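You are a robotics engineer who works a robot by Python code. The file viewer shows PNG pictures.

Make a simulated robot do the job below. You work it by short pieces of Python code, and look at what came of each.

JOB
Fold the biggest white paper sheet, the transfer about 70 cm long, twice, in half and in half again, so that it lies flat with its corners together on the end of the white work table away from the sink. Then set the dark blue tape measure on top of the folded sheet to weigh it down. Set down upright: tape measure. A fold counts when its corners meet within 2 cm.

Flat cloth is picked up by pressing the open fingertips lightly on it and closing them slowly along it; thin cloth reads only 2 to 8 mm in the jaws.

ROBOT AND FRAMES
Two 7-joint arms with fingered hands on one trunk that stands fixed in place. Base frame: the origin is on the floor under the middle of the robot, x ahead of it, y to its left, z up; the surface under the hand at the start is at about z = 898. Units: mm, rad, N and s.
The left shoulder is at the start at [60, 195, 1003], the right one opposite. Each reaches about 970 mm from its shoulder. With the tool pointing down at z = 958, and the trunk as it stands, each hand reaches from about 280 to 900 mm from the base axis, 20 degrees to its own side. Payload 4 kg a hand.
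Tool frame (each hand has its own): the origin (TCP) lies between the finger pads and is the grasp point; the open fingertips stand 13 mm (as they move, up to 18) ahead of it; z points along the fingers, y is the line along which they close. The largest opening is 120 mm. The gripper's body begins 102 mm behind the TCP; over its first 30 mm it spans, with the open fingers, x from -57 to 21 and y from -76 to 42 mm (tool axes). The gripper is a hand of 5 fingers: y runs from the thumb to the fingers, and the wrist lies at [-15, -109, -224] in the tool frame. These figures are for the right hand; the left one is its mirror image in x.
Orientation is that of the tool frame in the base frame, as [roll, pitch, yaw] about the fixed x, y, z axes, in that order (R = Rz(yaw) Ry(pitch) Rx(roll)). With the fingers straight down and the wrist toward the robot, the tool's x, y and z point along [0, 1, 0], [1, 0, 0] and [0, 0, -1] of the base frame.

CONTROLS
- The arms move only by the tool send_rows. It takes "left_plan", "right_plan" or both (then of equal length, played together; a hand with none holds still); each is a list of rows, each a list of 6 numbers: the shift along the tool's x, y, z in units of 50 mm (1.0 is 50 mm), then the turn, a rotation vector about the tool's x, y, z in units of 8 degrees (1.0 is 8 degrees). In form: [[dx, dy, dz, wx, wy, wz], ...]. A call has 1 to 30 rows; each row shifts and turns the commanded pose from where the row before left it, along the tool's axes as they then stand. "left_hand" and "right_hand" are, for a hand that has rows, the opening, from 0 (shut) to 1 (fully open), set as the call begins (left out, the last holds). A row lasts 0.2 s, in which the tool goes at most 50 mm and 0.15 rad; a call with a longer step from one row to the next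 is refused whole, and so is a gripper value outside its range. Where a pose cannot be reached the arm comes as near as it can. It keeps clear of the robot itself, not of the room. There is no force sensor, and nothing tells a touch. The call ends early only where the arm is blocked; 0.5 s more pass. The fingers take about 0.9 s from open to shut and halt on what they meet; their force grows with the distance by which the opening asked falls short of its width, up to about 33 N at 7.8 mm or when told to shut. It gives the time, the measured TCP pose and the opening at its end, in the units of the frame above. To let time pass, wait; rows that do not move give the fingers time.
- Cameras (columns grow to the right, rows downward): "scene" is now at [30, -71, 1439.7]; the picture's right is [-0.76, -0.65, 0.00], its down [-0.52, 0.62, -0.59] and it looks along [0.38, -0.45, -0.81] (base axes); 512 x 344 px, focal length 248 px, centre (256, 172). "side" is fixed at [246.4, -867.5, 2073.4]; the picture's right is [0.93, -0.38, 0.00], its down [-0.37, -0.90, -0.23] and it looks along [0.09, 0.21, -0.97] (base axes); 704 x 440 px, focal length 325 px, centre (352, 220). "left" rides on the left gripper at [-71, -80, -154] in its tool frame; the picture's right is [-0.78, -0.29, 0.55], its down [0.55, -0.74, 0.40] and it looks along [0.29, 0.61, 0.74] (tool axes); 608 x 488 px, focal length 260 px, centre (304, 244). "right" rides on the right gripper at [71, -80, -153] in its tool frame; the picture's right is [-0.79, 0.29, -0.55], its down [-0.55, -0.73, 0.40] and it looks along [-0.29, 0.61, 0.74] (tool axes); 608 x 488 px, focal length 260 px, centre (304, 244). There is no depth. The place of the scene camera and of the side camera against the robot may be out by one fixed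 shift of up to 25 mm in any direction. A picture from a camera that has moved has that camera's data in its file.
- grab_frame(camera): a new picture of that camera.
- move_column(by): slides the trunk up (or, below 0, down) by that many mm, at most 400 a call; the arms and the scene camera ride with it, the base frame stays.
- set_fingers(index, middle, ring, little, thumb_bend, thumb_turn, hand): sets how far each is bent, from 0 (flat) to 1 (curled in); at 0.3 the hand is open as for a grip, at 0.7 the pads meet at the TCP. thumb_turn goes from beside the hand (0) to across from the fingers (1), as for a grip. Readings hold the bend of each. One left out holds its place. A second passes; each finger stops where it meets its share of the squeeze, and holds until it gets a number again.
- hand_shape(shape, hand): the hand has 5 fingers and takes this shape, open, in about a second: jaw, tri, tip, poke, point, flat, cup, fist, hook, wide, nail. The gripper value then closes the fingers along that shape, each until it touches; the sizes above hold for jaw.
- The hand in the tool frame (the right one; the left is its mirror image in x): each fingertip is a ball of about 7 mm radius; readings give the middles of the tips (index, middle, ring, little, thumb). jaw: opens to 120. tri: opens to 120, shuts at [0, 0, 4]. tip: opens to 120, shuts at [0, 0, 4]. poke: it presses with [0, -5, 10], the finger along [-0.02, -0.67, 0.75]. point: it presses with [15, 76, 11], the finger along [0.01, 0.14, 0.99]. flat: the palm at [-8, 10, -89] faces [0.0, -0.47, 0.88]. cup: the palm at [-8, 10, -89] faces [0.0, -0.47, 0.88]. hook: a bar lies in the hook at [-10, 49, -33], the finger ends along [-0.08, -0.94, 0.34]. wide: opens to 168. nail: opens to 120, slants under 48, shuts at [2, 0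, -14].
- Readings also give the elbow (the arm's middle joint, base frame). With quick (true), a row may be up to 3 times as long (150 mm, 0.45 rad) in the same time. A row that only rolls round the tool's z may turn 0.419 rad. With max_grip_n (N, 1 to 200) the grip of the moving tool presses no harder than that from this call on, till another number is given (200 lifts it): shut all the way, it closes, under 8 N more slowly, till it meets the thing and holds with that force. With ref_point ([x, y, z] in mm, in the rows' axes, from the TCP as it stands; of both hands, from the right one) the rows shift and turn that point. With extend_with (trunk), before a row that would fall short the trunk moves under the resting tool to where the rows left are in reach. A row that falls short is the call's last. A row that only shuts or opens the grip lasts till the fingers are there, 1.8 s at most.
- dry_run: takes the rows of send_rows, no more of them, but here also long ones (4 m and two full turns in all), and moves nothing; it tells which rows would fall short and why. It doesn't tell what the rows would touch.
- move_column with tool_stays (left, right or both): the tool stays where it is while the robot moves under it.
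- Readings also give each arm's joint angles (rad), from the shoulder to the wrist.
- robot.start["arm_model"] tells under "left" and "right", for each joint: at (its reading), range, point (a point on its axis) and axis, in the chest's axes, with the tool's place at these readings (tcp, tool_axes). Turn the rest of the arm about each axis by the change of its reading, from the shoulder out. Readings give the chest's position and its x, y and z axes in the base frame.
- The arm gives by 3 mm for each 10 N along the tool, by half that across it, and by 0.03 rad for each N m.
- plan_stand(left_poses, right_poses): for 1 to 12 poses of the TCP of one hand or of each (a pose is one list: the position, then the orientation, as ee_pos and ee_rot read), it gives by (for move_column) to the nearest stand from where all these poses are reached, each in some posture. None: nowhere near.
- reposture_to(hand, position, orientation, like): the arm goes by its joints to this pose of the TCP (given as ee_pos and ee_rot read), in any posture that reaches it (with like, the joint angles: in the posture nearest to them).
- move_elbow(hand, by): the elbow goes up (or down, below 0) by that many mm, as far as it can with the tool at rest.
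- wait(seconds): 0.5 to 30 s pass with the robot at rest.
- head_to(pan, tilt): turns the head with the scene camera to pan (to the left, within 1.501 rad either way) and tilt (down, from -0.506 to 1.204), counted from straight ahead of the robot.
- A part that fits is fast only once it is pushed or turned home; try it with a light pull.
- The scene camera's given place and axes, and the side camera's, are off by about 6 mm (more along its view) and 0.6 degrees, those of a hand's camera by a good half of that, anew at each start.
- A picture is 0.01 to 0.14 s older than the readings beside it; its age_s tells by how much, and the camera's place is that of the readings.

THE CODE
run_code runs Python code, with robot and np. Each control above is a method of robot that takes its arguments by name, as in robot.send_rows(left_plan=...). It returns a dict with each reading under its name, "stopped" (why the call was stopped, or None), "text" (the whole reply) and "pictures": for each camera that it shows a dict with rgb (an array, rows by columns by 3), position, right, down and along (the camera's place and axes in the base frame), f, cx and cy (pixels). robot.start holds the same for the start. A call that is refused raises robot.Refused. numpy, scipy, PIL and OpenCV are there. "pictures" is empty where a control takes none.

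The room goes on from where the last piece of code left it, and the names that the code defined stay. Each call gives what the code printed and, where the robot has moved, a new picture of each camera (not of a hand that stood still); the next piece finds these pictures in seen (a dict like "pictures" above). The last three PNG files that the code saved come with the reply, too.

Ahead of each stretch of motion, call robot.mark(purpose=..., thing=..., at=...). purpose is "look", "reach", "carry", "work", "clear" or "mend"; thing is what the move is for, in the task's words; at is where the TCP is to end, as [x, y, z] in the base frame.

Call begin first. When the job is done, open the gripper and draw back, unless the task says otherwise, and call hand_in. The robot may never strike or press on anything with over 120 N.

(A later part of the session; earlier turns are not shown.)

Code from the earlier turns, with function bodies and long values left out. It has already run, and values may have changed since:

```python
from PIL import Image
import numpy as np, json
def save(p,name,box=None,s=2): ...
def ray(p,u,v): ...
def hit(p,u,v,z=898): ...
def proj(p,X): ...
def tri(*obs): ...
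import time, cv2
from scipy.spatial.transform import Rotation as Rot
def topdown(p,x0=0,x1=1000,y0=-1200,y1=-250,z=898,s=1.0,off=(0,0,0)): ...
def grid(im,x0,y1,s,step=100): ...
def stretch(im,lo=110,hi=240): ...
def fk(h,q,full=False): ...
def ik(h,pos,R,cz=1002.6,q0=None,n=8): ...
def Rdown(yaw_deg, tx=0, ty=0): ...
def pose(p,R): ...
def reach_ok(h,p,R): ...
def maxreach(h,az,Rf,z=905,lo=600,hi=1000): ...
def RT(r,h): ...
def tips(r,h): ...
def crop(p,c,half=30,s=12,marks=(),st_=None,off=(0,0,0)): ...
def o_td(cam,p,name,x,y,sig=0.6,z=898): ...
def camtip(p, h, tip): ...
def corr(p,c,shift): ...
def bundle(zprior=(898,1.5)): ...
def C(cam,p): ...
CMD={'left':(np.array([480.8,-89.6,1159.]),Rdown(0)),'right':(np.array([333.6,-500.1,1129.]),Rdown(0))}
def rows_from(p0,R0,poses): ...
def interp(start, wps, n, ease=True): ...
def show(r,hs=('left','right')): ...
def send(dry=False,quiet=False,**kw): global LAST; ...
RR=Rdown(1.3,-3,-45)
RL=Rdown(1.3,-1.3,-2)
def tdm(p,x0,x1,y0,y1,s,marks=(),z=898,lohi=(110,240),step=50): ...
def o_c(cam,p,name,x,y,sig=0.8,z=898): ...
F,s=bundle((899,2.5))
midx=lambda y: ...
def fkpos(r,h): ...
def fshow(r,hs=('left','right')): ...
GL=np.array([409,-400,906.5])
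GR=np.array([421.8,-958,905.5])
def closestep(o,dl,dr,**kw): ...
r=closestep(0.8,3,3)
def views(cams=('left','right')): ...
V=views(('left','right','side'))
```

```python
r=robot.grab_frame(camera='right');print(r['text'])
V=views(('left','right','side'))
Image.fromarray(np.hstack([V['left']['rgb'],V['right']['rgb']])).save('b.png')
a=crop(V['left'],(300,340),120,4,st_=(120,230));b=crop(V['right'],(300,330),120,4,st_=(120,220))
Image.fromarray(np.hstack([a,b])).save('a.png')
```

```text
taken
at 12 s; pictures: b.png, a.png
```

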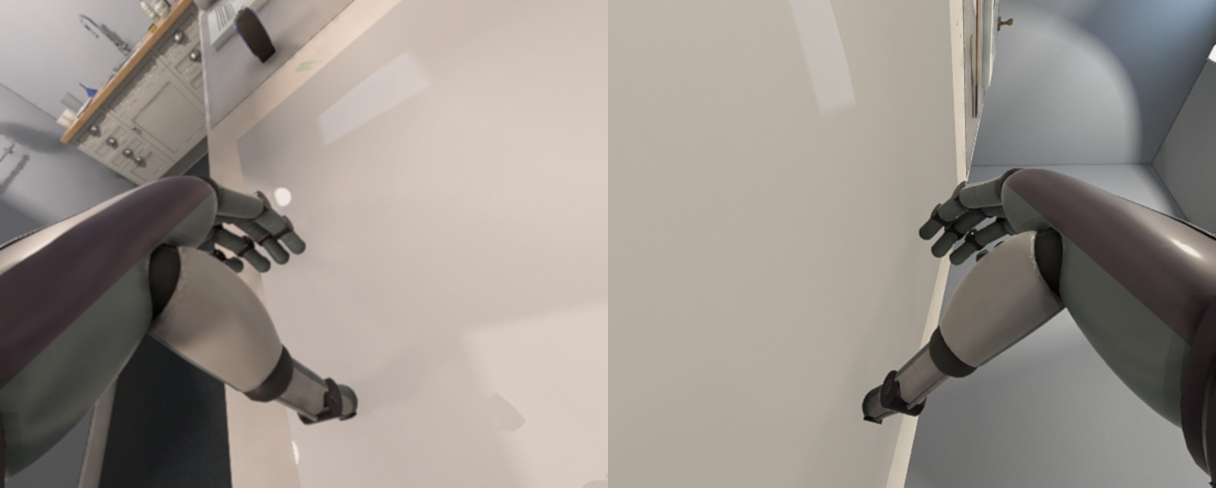

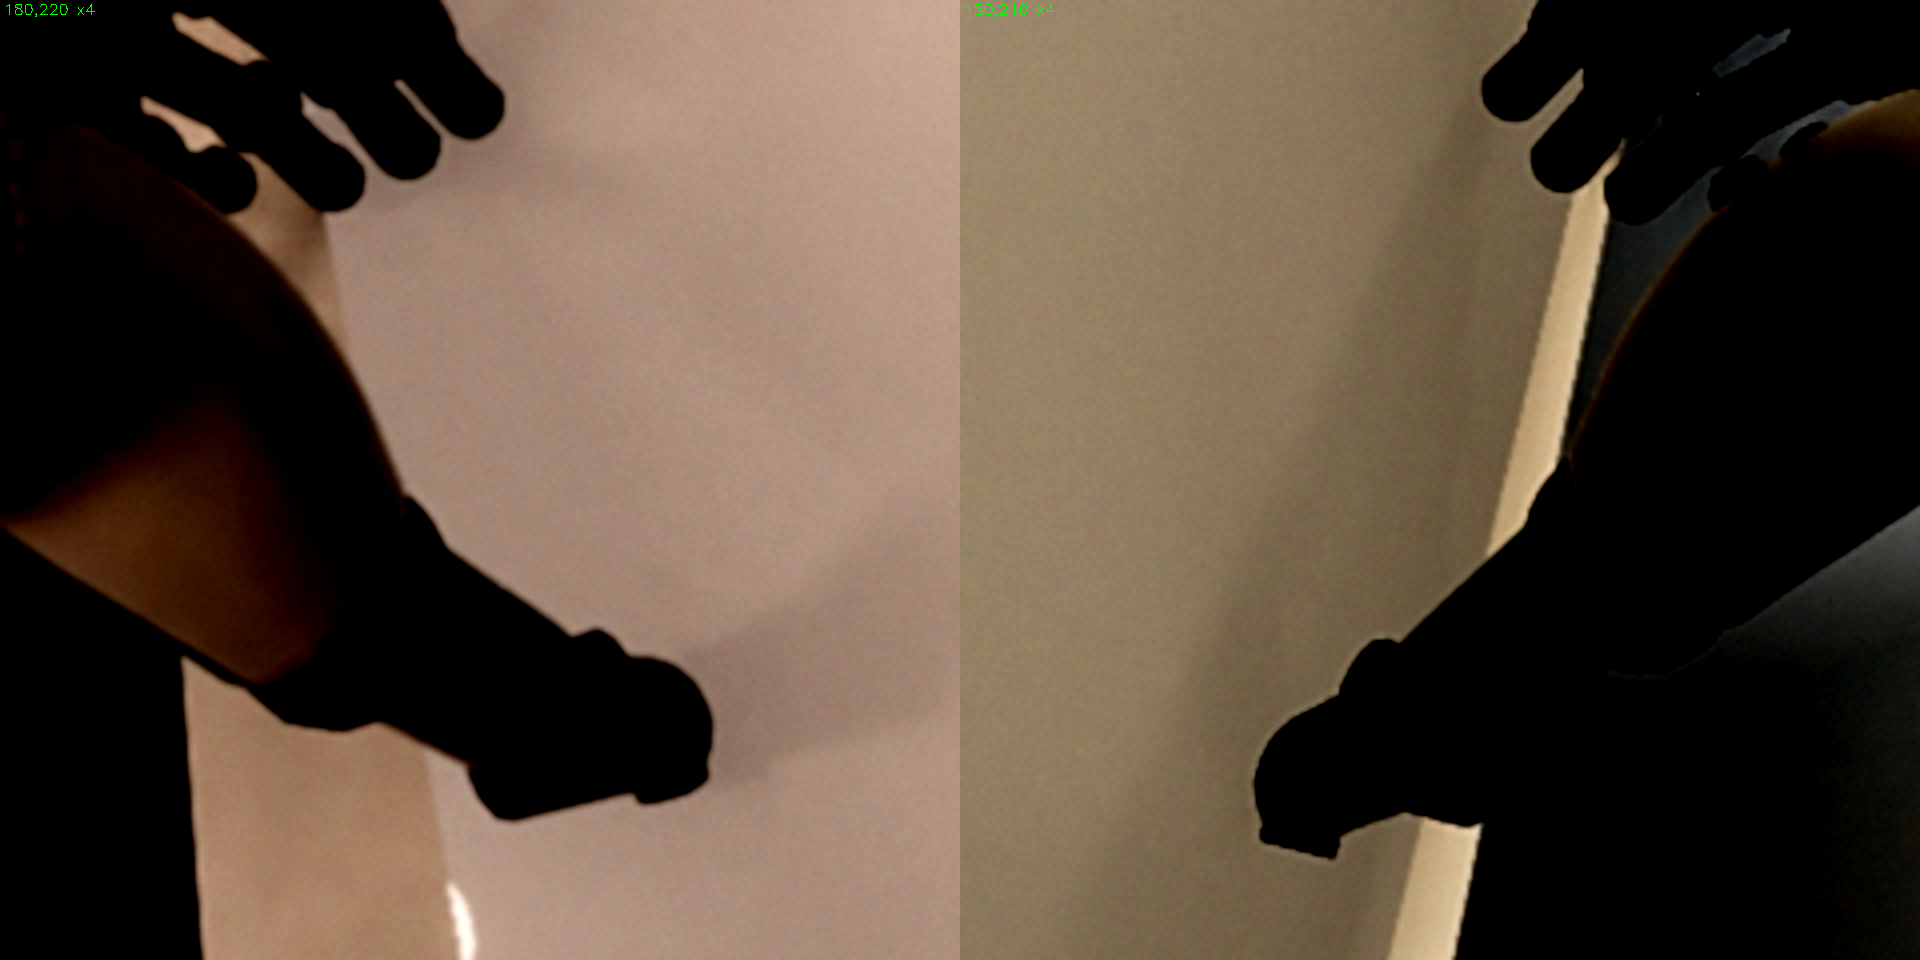

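```python
for i in range(2):
    r=robot.wait(seconds=0.5);LAST=r;fshow(r)
V=views(('left','right','side'))
Image.fromarray(tdm(C('side',V['side']),50,800,-1130,-290,1.3,[F[k] for k in 'ABCD'],z=899,step=100)).save('a.png')
Image.fromarray(tdm(C('left',V['left']),300,800,-650,-280,2,list(F.values()),z=899)).save('b.png')
```

```text
left cmd [ 408.9 -399.9  909.5] e [-1.   1.1  1.5] efk [-0.6  0.8  2.2] rot [0.4 0.  0.2] [0.2 0.  0.2] w 94.3 [0.38, 0.38, 0.38, 0.38, 0.4, 0.99]
    tool [[-6.0, 54.6, 4.5], [10.5, 55.6, 4.4], [0.0, -55.8, 2.9]] base [[462.7, -403.9, 907.6], [463.4, -387.4, 907.2], [352.2, -400.0, 907.2]]
  right cmd [ 421.6 -955.9  907.6] e [-1.   1.3  3.7] efk [-1.1  0.   4.6] rot [ 0.2 -0.2  0.1] [ 0.2 -0.2  0.1] w 93.0 [0.39, 0.38, 0.38, 0.38, 0.4, 1.0]
    tool [[5.1, 53.1, 5.6], [-10.9, 55.0, 4.0], [-0.7, -57.7, 3.8]] base [[474.0, -954.0, 906.4], [475.5, -964.1, 919.0], [363.2, -958.9, 906.2]]
  left cmd [ 408.9 -399.9  909.5] e [-0.7  1.1  2. ] efk [-0.9  0.5  2.5] rot [0.4 0.  0.2] [ 0.3 -0.   0.2] w 97.4 [0.38, 0.38, 0.38, 0.38, 0.37, 0.98]
    tool [[-6.0, 54.6, 4.5], [10.5, 55.6, 4.4], [0.3, -57.0, 4.2]] base [[463.0, -403.9, 908.1], [463.7, -387.4, 907.7], [351.3, -399.8, 906.3]]
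  right cmd [ 421.6 -955.9  907.6] e [-0.3  0.3  4.1] efk [-1.6 -0.3  5.5] rot [ 0.3 -0.3  0. ] [ 0.3 -0.4  0.1] w 93.0 [0.39, 0.38, 0.38, 0.38, 0.4, 0.99]
    tool [[5.5, 52.7, 5.3], [-10.9, 55.0, 4.0], [0.4, -54.8, 3.2]] base [[474.3, -954.5, 906.7], [476.2, -965.1, 919.3], [366.7, -958.6, 906.5]]
at 13 s; pictures: scene, right, side, a.png, b.png
```

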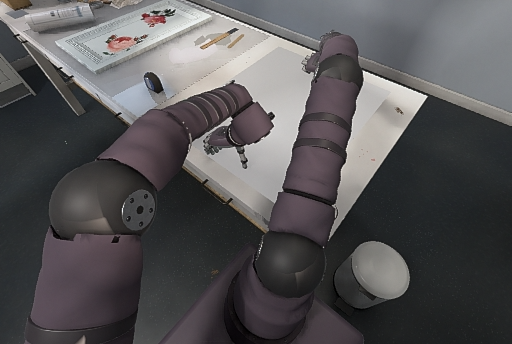

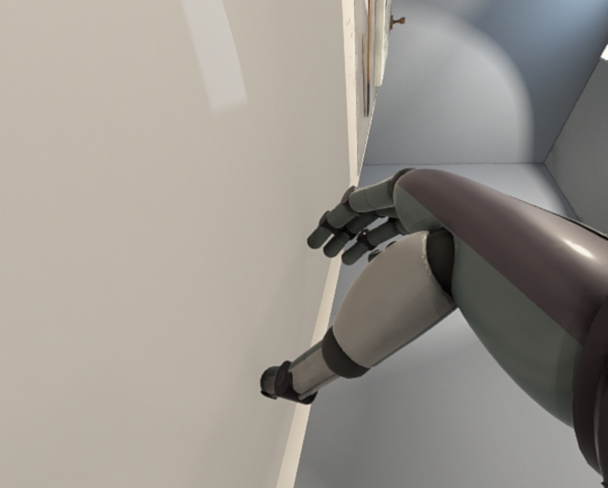

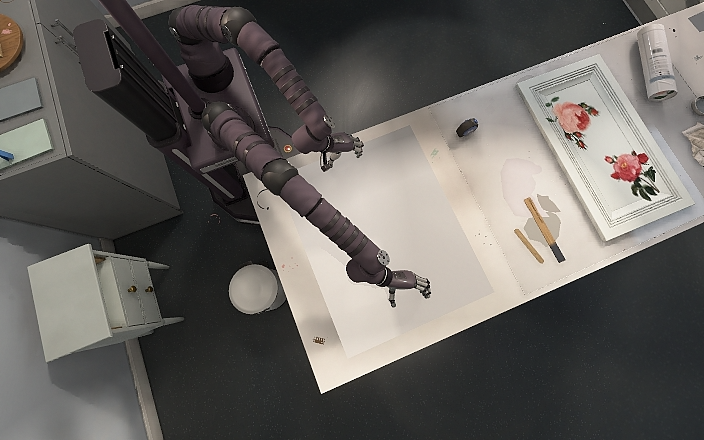

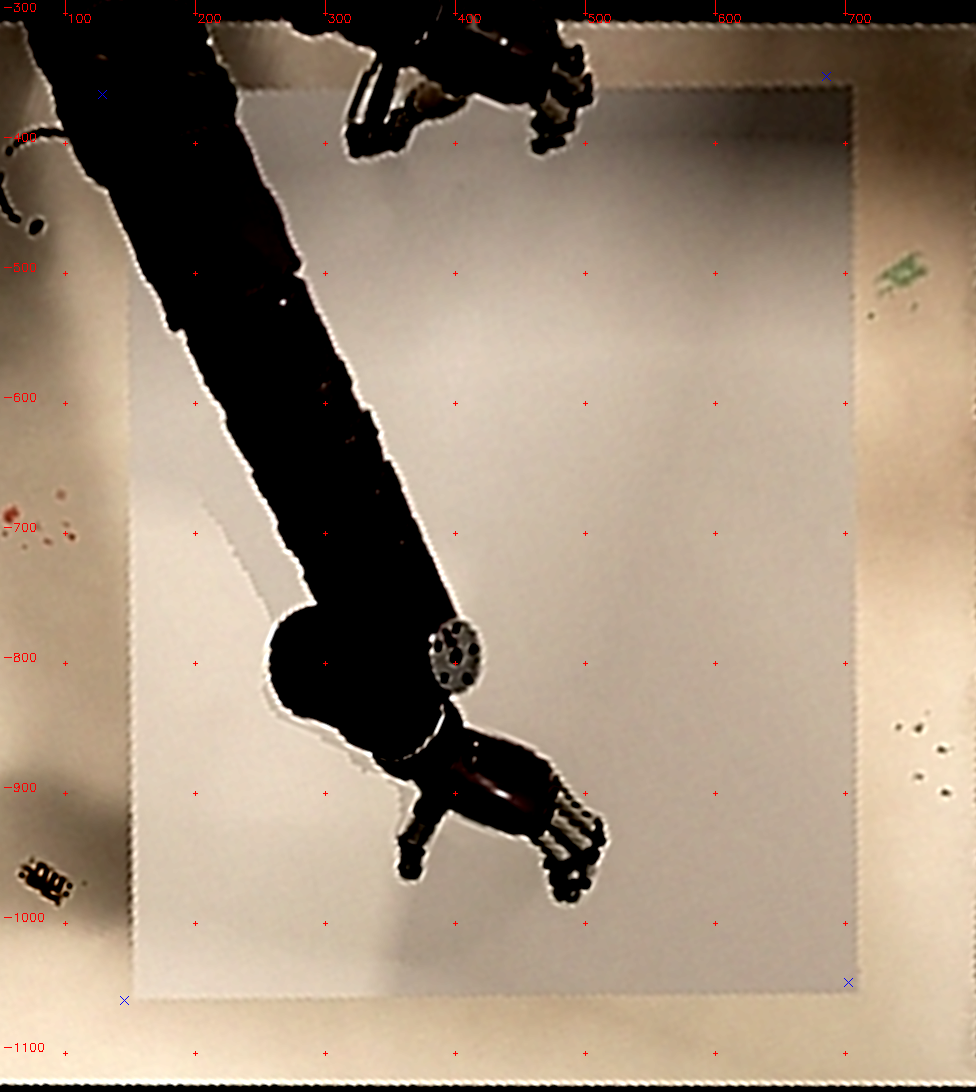

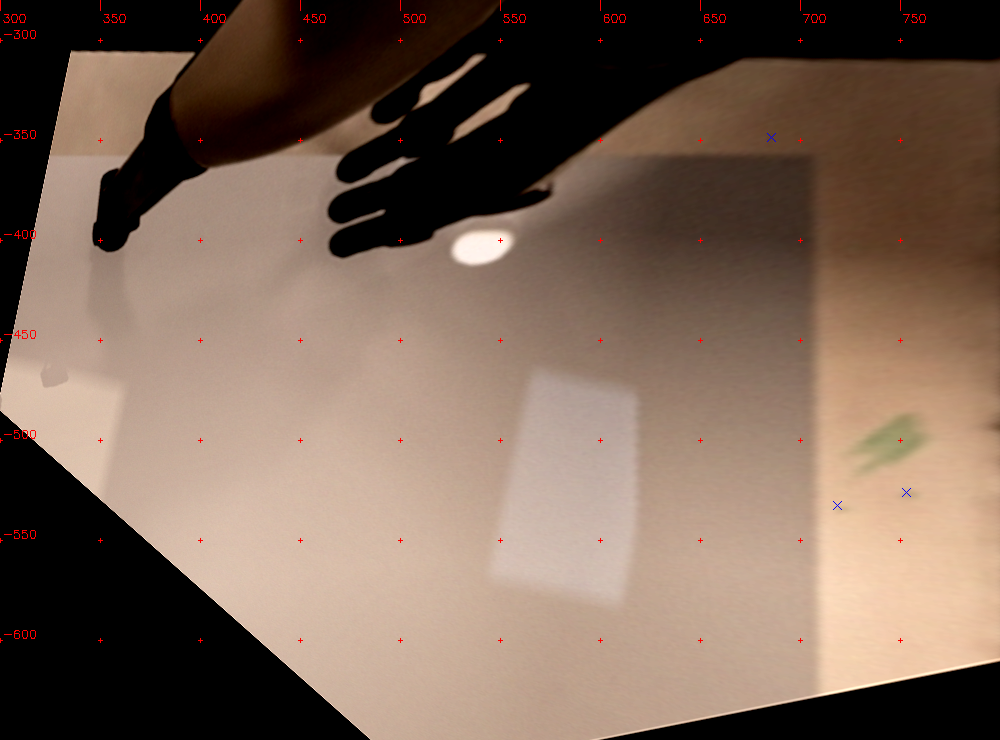

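```python
robot.mark(purpose='work',thing='white paper sheet',at=[421.6,-916,907.6])
r=send(quiet=True,right=interp(CMD['right'],[((421.6,-916,907.6),RR)],6));fshow(r)
V=views(('left','right','side'))
Image.fromarray(tdm(C('side',V['side']),50,800,-1130,-230,1.3,[F[k] for k in 'ABCD'],z=899,step=100)).save('a.png')
Image.fromarray(V['left']['rgb']).save('b.png')
```

```text
left cmd [ 408.9 -399.9  909.5] e [-1.   1.2  1.5] efk [-0.5  0.8  2.2] rot [0.4 0.  0.2] [0.2 0.1 0.2] w 94.3 [0.38, 0.38, 0.38, 0.38, 0.39, 0.99]
    tool [[-6.0, 54.6, 4.5], [10.5, 55.6, 4.4], [0.4, -55.9, 4.0]] base [[462.7, -403.8, 907.6], [463.4, -387.3, 907.2], [352.1, -399.5, 906.1]]
  right cmd [ 421.6 -916.   907.6] e [-0.5 -1.2  3.8] efk [-1.3 -1.2  5.8] rot [ 0.2 -0.5 -0. ] [ 0.2 -0.5  0. ] w 93.0 [0.38, 0.38, 0.38, 0.38, 0.4, 0.99]
    tool [[5.8, 55.7, 4.8], [-10.9, 55.0, 4.0], [0.4, -54.8, 3.2]] base [[477.1, -915.4, 906.7], [476.0, -926.6, 919.1], [366.5, -920.3, 906.2]]
at 15 s; pictures: scene, right, left, side, a.png, b.png
```

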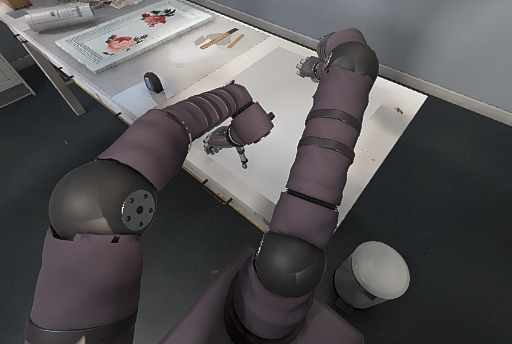

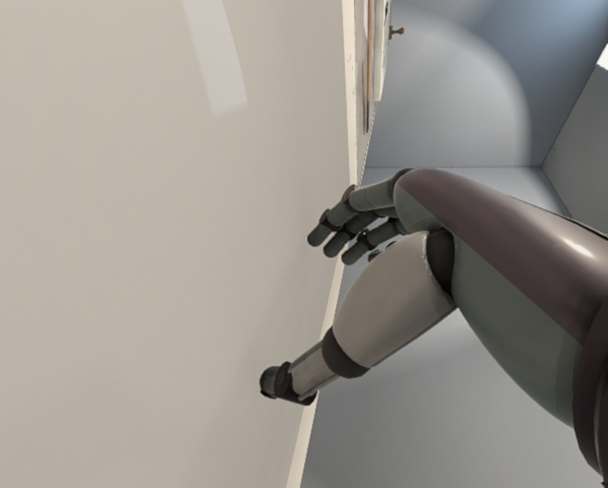

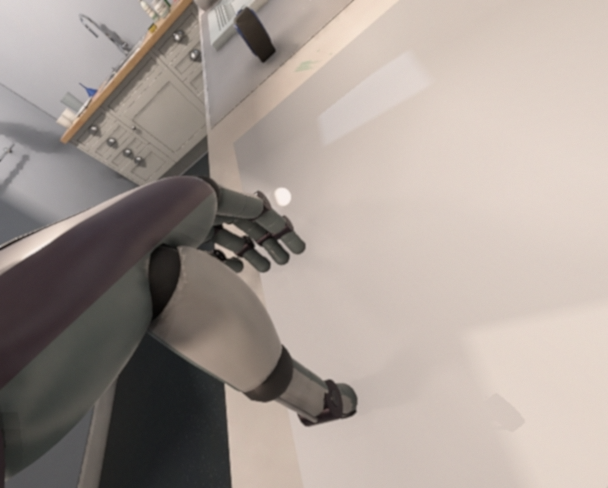

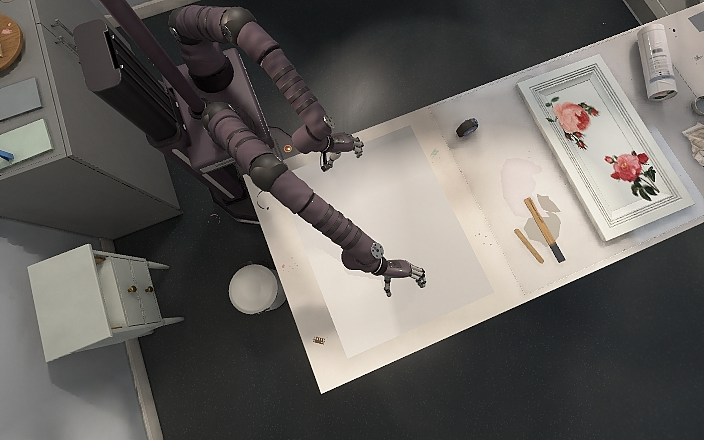

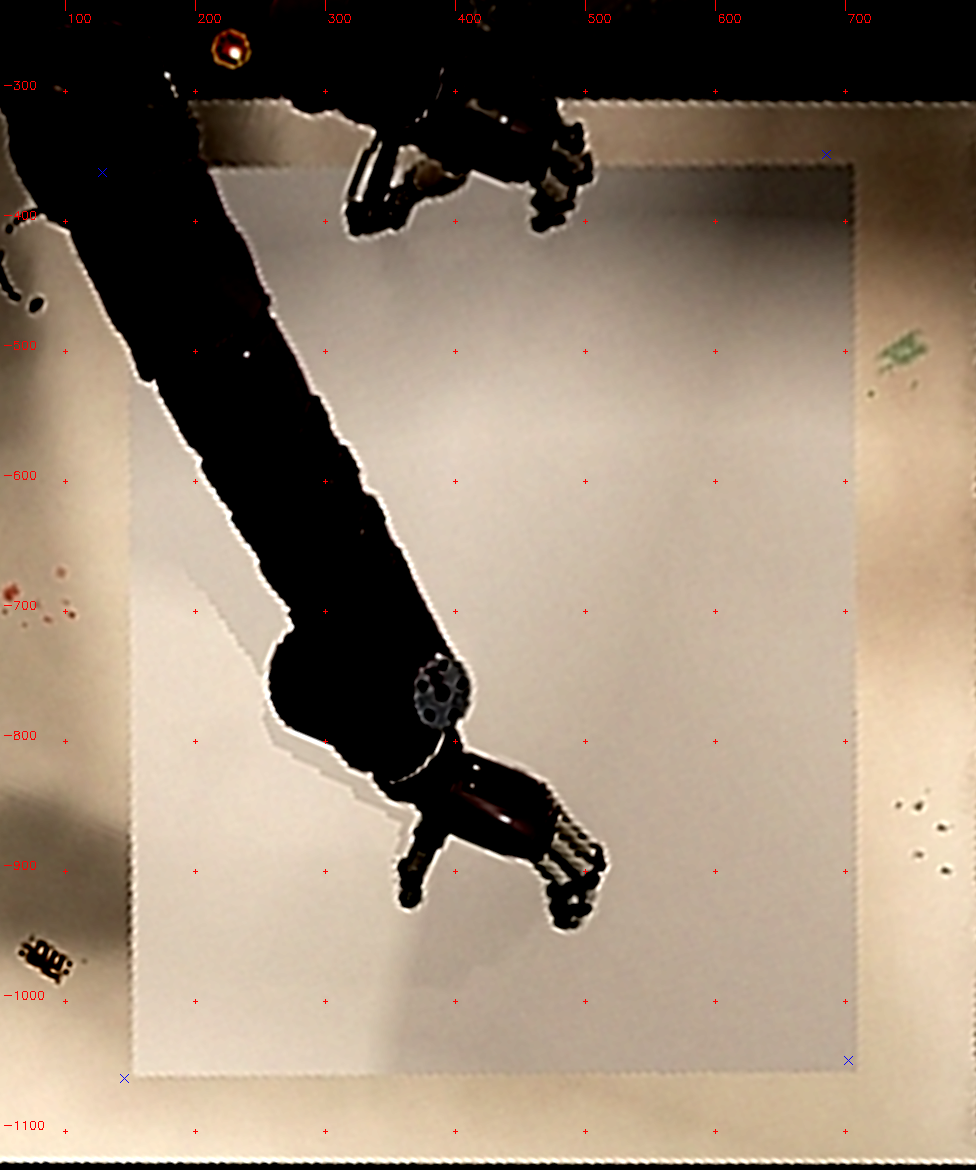

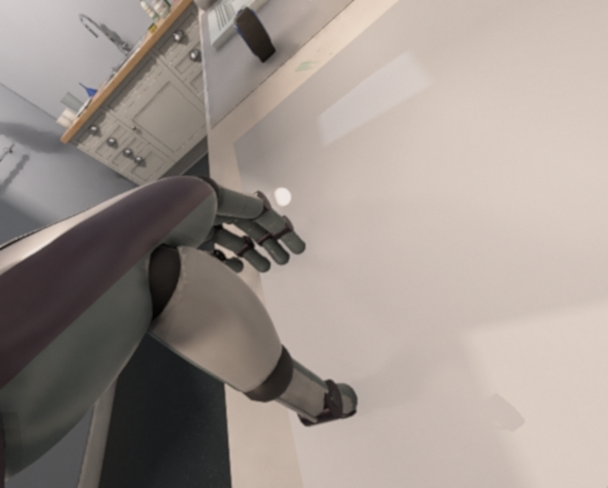

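```python
robot.mark(purpose='mend',thing='white paper sheet',at=[377,-874,907.6])
RL=Rdown(0.2,0.3,-2)
pl=interp(CMD['left'],[((406,-398,918),RL),((386,-362,922),RL)],9,ease=False)
pr=[CMD['right']]*2+interp(CMD['right'],[((377,-874,907.6),RR)],7)
r=send(quiet=True,left=pl,right=pr);fshow(r)
V=views(('side',))
Image.fromarray(tdm(C('side',V['side']),0,800,-1130,-230,1.3,[F[k] for k in 'ABCD'],z=899,step=100)).save('a.png')
```

```text
left cmd [ 386. -362.  922.] e [-0.4  0.6  0.1] efk [0.7 0.4 2.4] rot [ 0.1 -0.1 -0.1] [-0.1 -0.3 -0.2] w 94.3 [0.38, 0.38, 0.38, 0.38, 0.39, 0.99]
    tool [[-6.0, 54.6, 4.5], [10.5, 55.6, 4.4], [0.1, -56.5, 4.1]] base [[440.2, -367.2, 917.5], [441.1, -350.7, 916.9], [329.1, -361.8, 918.4]]
  right cmd [ 377.  -874.   907.6] e [2.6 2.  3.8] efk [1.3 1.3 4.2] rot [ 0.1 -0.2 -0.2] [ 0.1 -0.2 -0.2] w 92.1 [0.38, 0.38, 0.38, 0.38, 0.41, 0.99]
    tool [[6.1, 55.9, 5.2], [-10.9, 55.0, 4.0], [-0.9, -54.5, 3.1]] base [[435.8, -870.1, 906.1], [434.5, -881.2, 919.0], [325.3, -876.1, 907.2]]
at 17 s; pictures: scene, right, left, side, a.png
```

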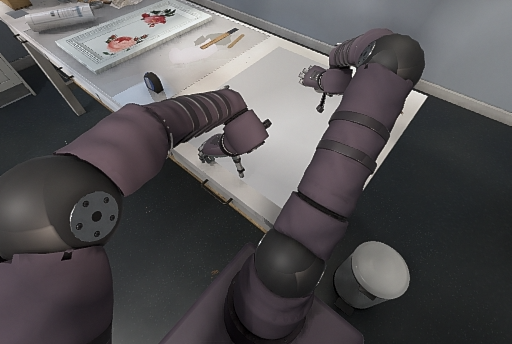

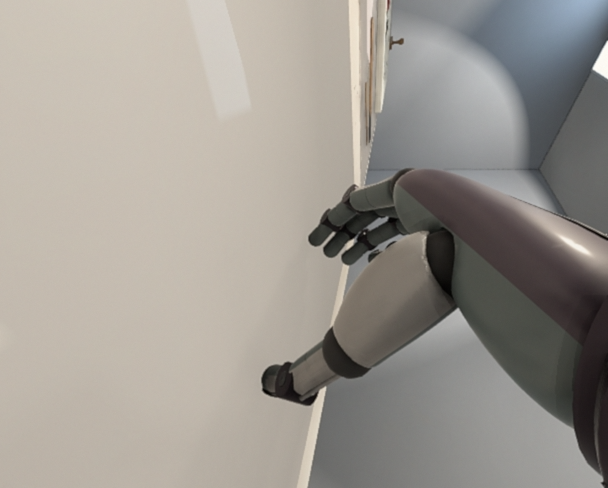

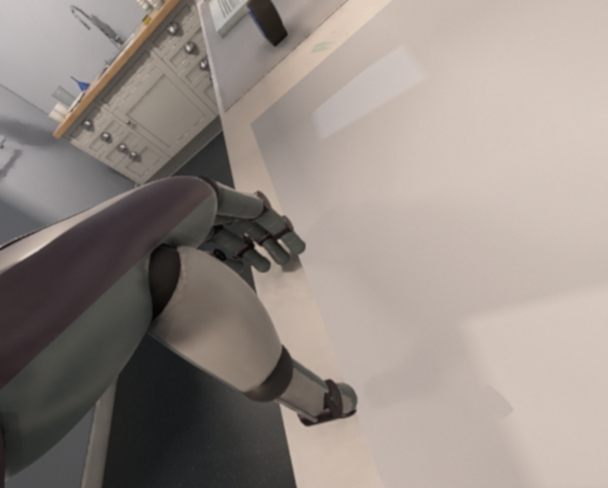

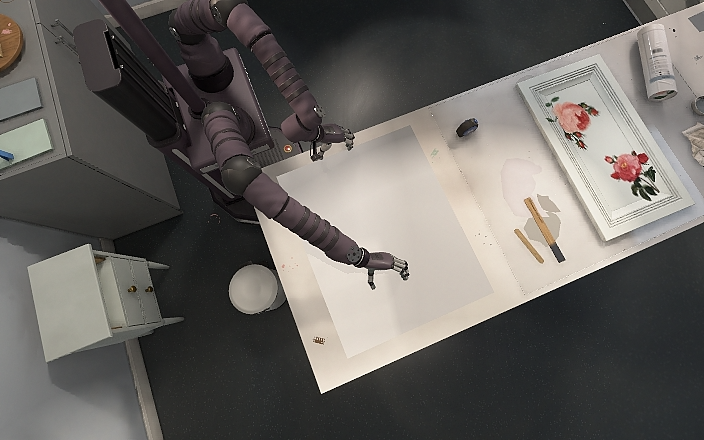

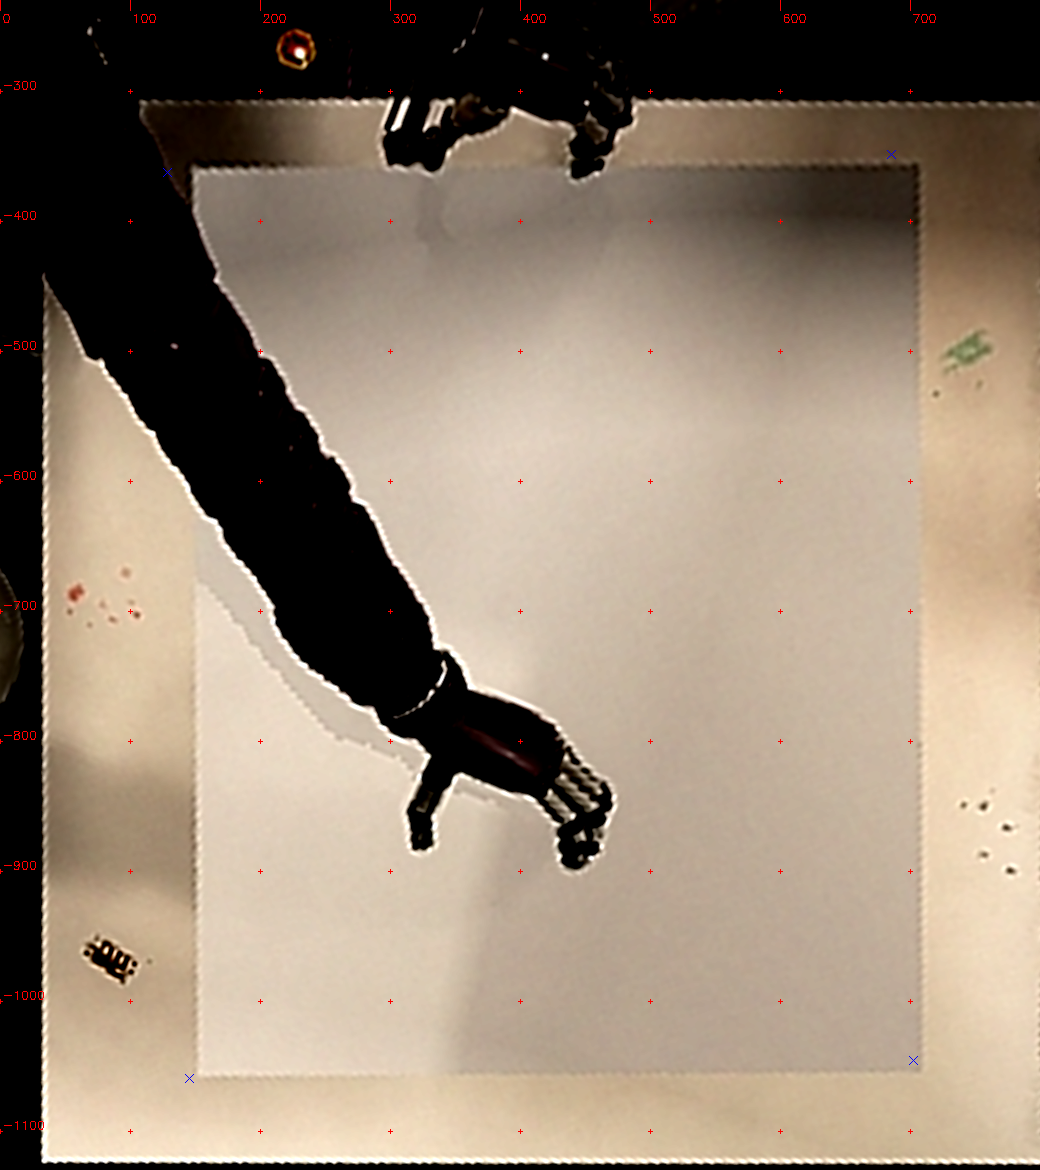

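```python
def edges(p,z=899,verbose=True):
    # sheet edge positions from the side camera at a few places (sub-pixel, by colour step)
    q=C('side',p);out={}
    def prof(x0,y0,dx,dy,L=45,W=14):
        t=np.arange(-L,L,1.);w=np.arange(-W,W+1,2.)
        X=x0+t[:,None]*dx+w[None]*dy;Y=y0+t[:,None]*dy+w[None]*dx
        d=np.stack([X,Y,np.full_like(X,z)],-1)-q['position'];a=d@q['along']
        u=q['cx']+q['f']*(d@q['right'])/a-.5;v=q['cy']+q['f']*(d@q['down'])/a-.5
        im=cv2.remap(q['rgb'].astype(np.float32),u.astype(np.float32),v.astype(np.float32),cv2.INTER_LINEAR).mean(1)
        return t,im
    return prof
robot.mark(purpose='mend',thing='white paper sheet',at=[357,-854,910.3])
pr=[(np.array([377,-874,910.3]),RR)]*2+interp((np.array([377,-874,910.3]),RR),[((357,-854,910.3),RR)],6)
r=send(quiet=True,right=pr);fshow(r,['right'])
V=views(('side','right'))
Image.fromarray(tdm(C('side',V['side']),0,800,-1130,-230,1.3,[F[k] for k in 'ABCD'],z=899,step=100)).save('a.png')
Image.fromarray(crop(V['right'],(290,315),110,5)).save('b.png')
```

```text
right cmd [ 357.  -854.   910.3] e [1.1 0.8 2.8] efk [-0.   0.1  3.7] rot [ 0.1  0.  -0.1] [ 0.2 -0.2 -0. ] w 91.5 [0.38, 0.38, 0.38, 0.38, 0.41, 0.99]
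    tool [[6.4, 54.7, 5.2], [-10.9, 55.0, 4.0], [0.8, -54.6, 4.0]] base [[413.1, -851.1, 907.7], [413.0, -862.5, 920.8], [303.8, -856.7, 906.9]]
at 19 s; pictures: scene, right, side, a.png, b.png
```

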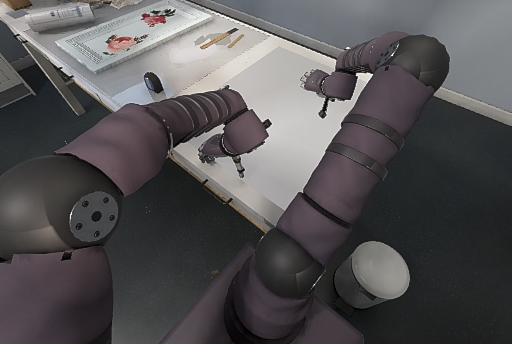

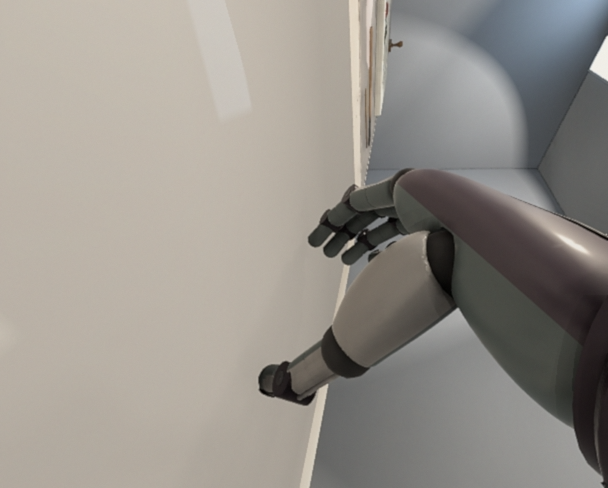

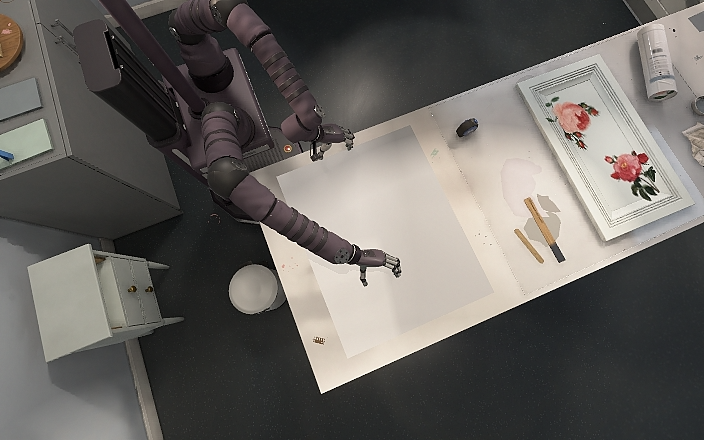

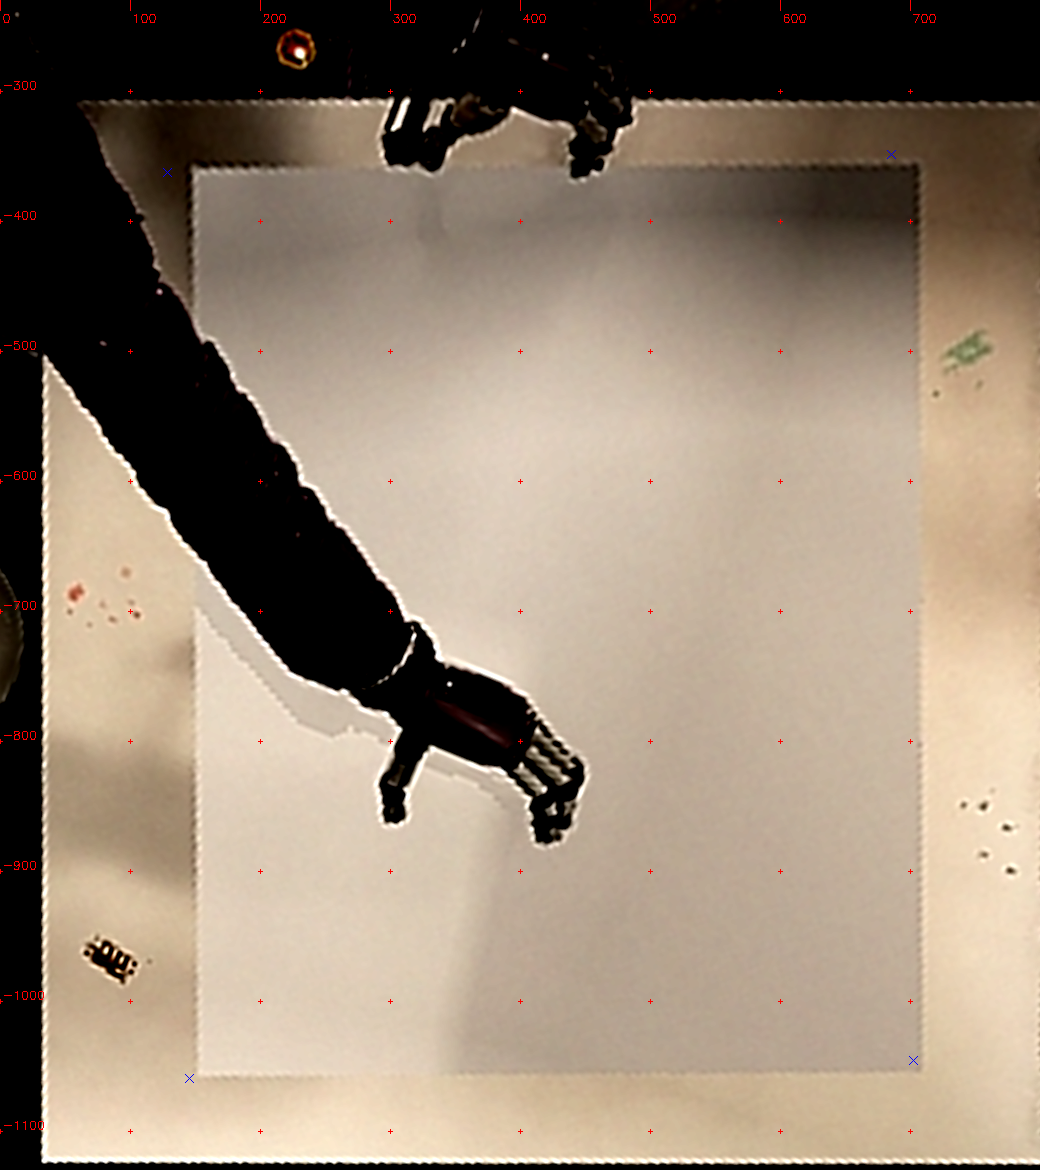

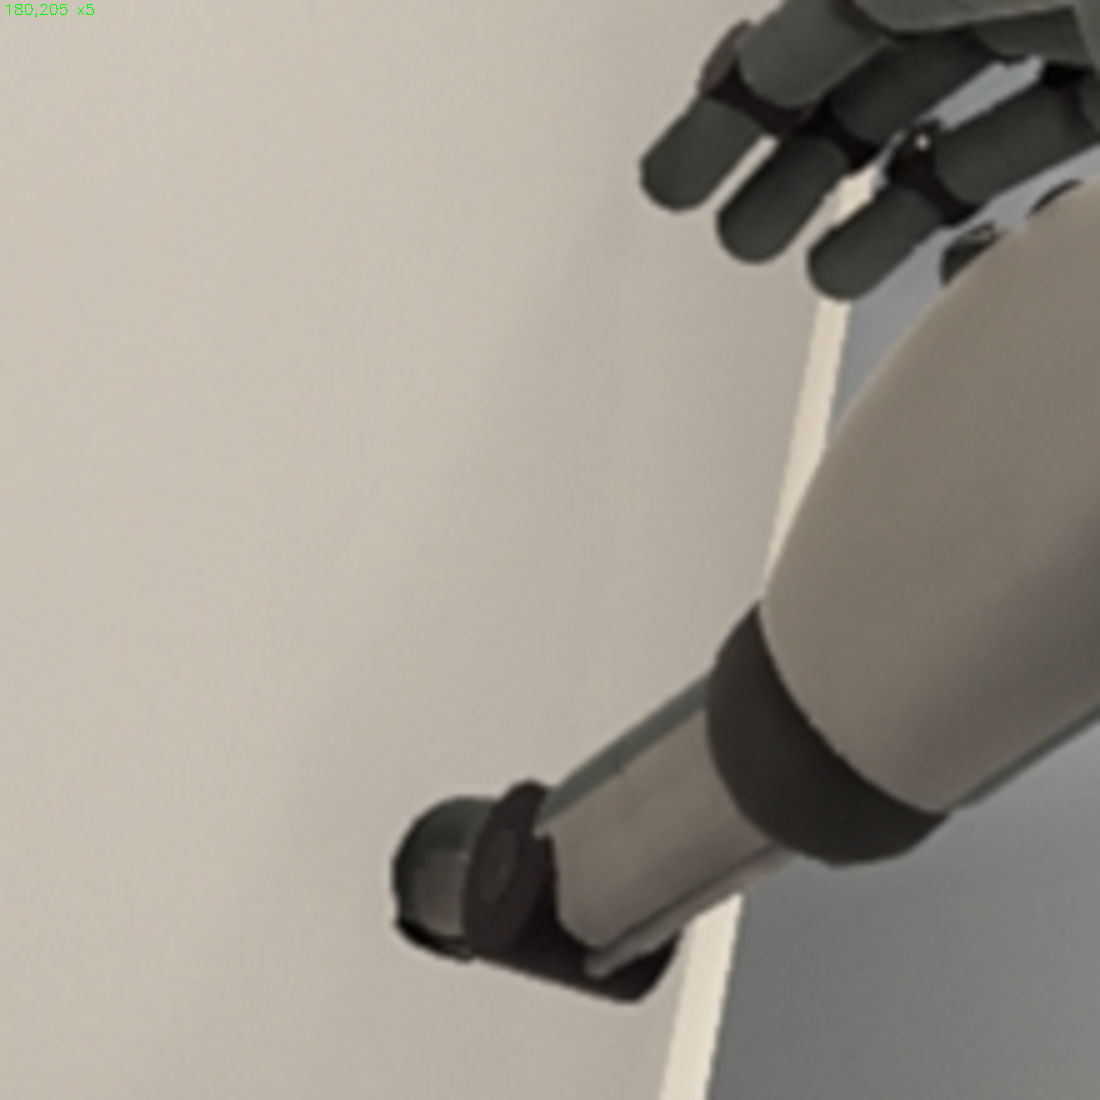

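```python
robot.mark(purpose='mend',thing='white paper sheet',at=[428,-400,900])
r=robot.hand_shape(shape='wide',hand='left');print(r['left_fingertips'],r['left_bend'],r['left_width'])
r=robot.hand_shape(shape='wide',hand='right');print(r['right_fingertips'],r['right_bend'],r['right_width']);LAST=r
V=views(('side','right','left','scene'))
Image.fromarray(np.hstack([crop(V['right'],(300,330),150,3),crop(V['left'],(310,330),150,3)])).save('a.png')
q=C('scene',V['scene'])
Image.fromarray(np.hstack([crop(q,proj(q,RT(r,'left')[0]),45,8),crop(q,proj(q,RT(r,'right')[0]),45,8)])).save('b.png')
```

```text
[[-5.2, 90.1, -11.6], [11.2, 89.1, -10.9], [27.8, 86.1, -12.2], [44.7, 86.1, -30.4], [-0.5, -90.4, -14.3]] [0.18, 0.2, 0.2, 0.11, 0.0, 0.98] 166.9
[[6.0, 89.5, -12.6], [-11.3, 89.0, -11.6], [-27.6, 86.6, -12.4], [-45.8, 86.7, -31.4], [0.1, -89.6, -15.4]] [0.18, 0.2, 0.2, 0.11, 0.0, 1.0] 166.6
at 21 s; pictures: scene, right, left, side, a.png, b.png
```

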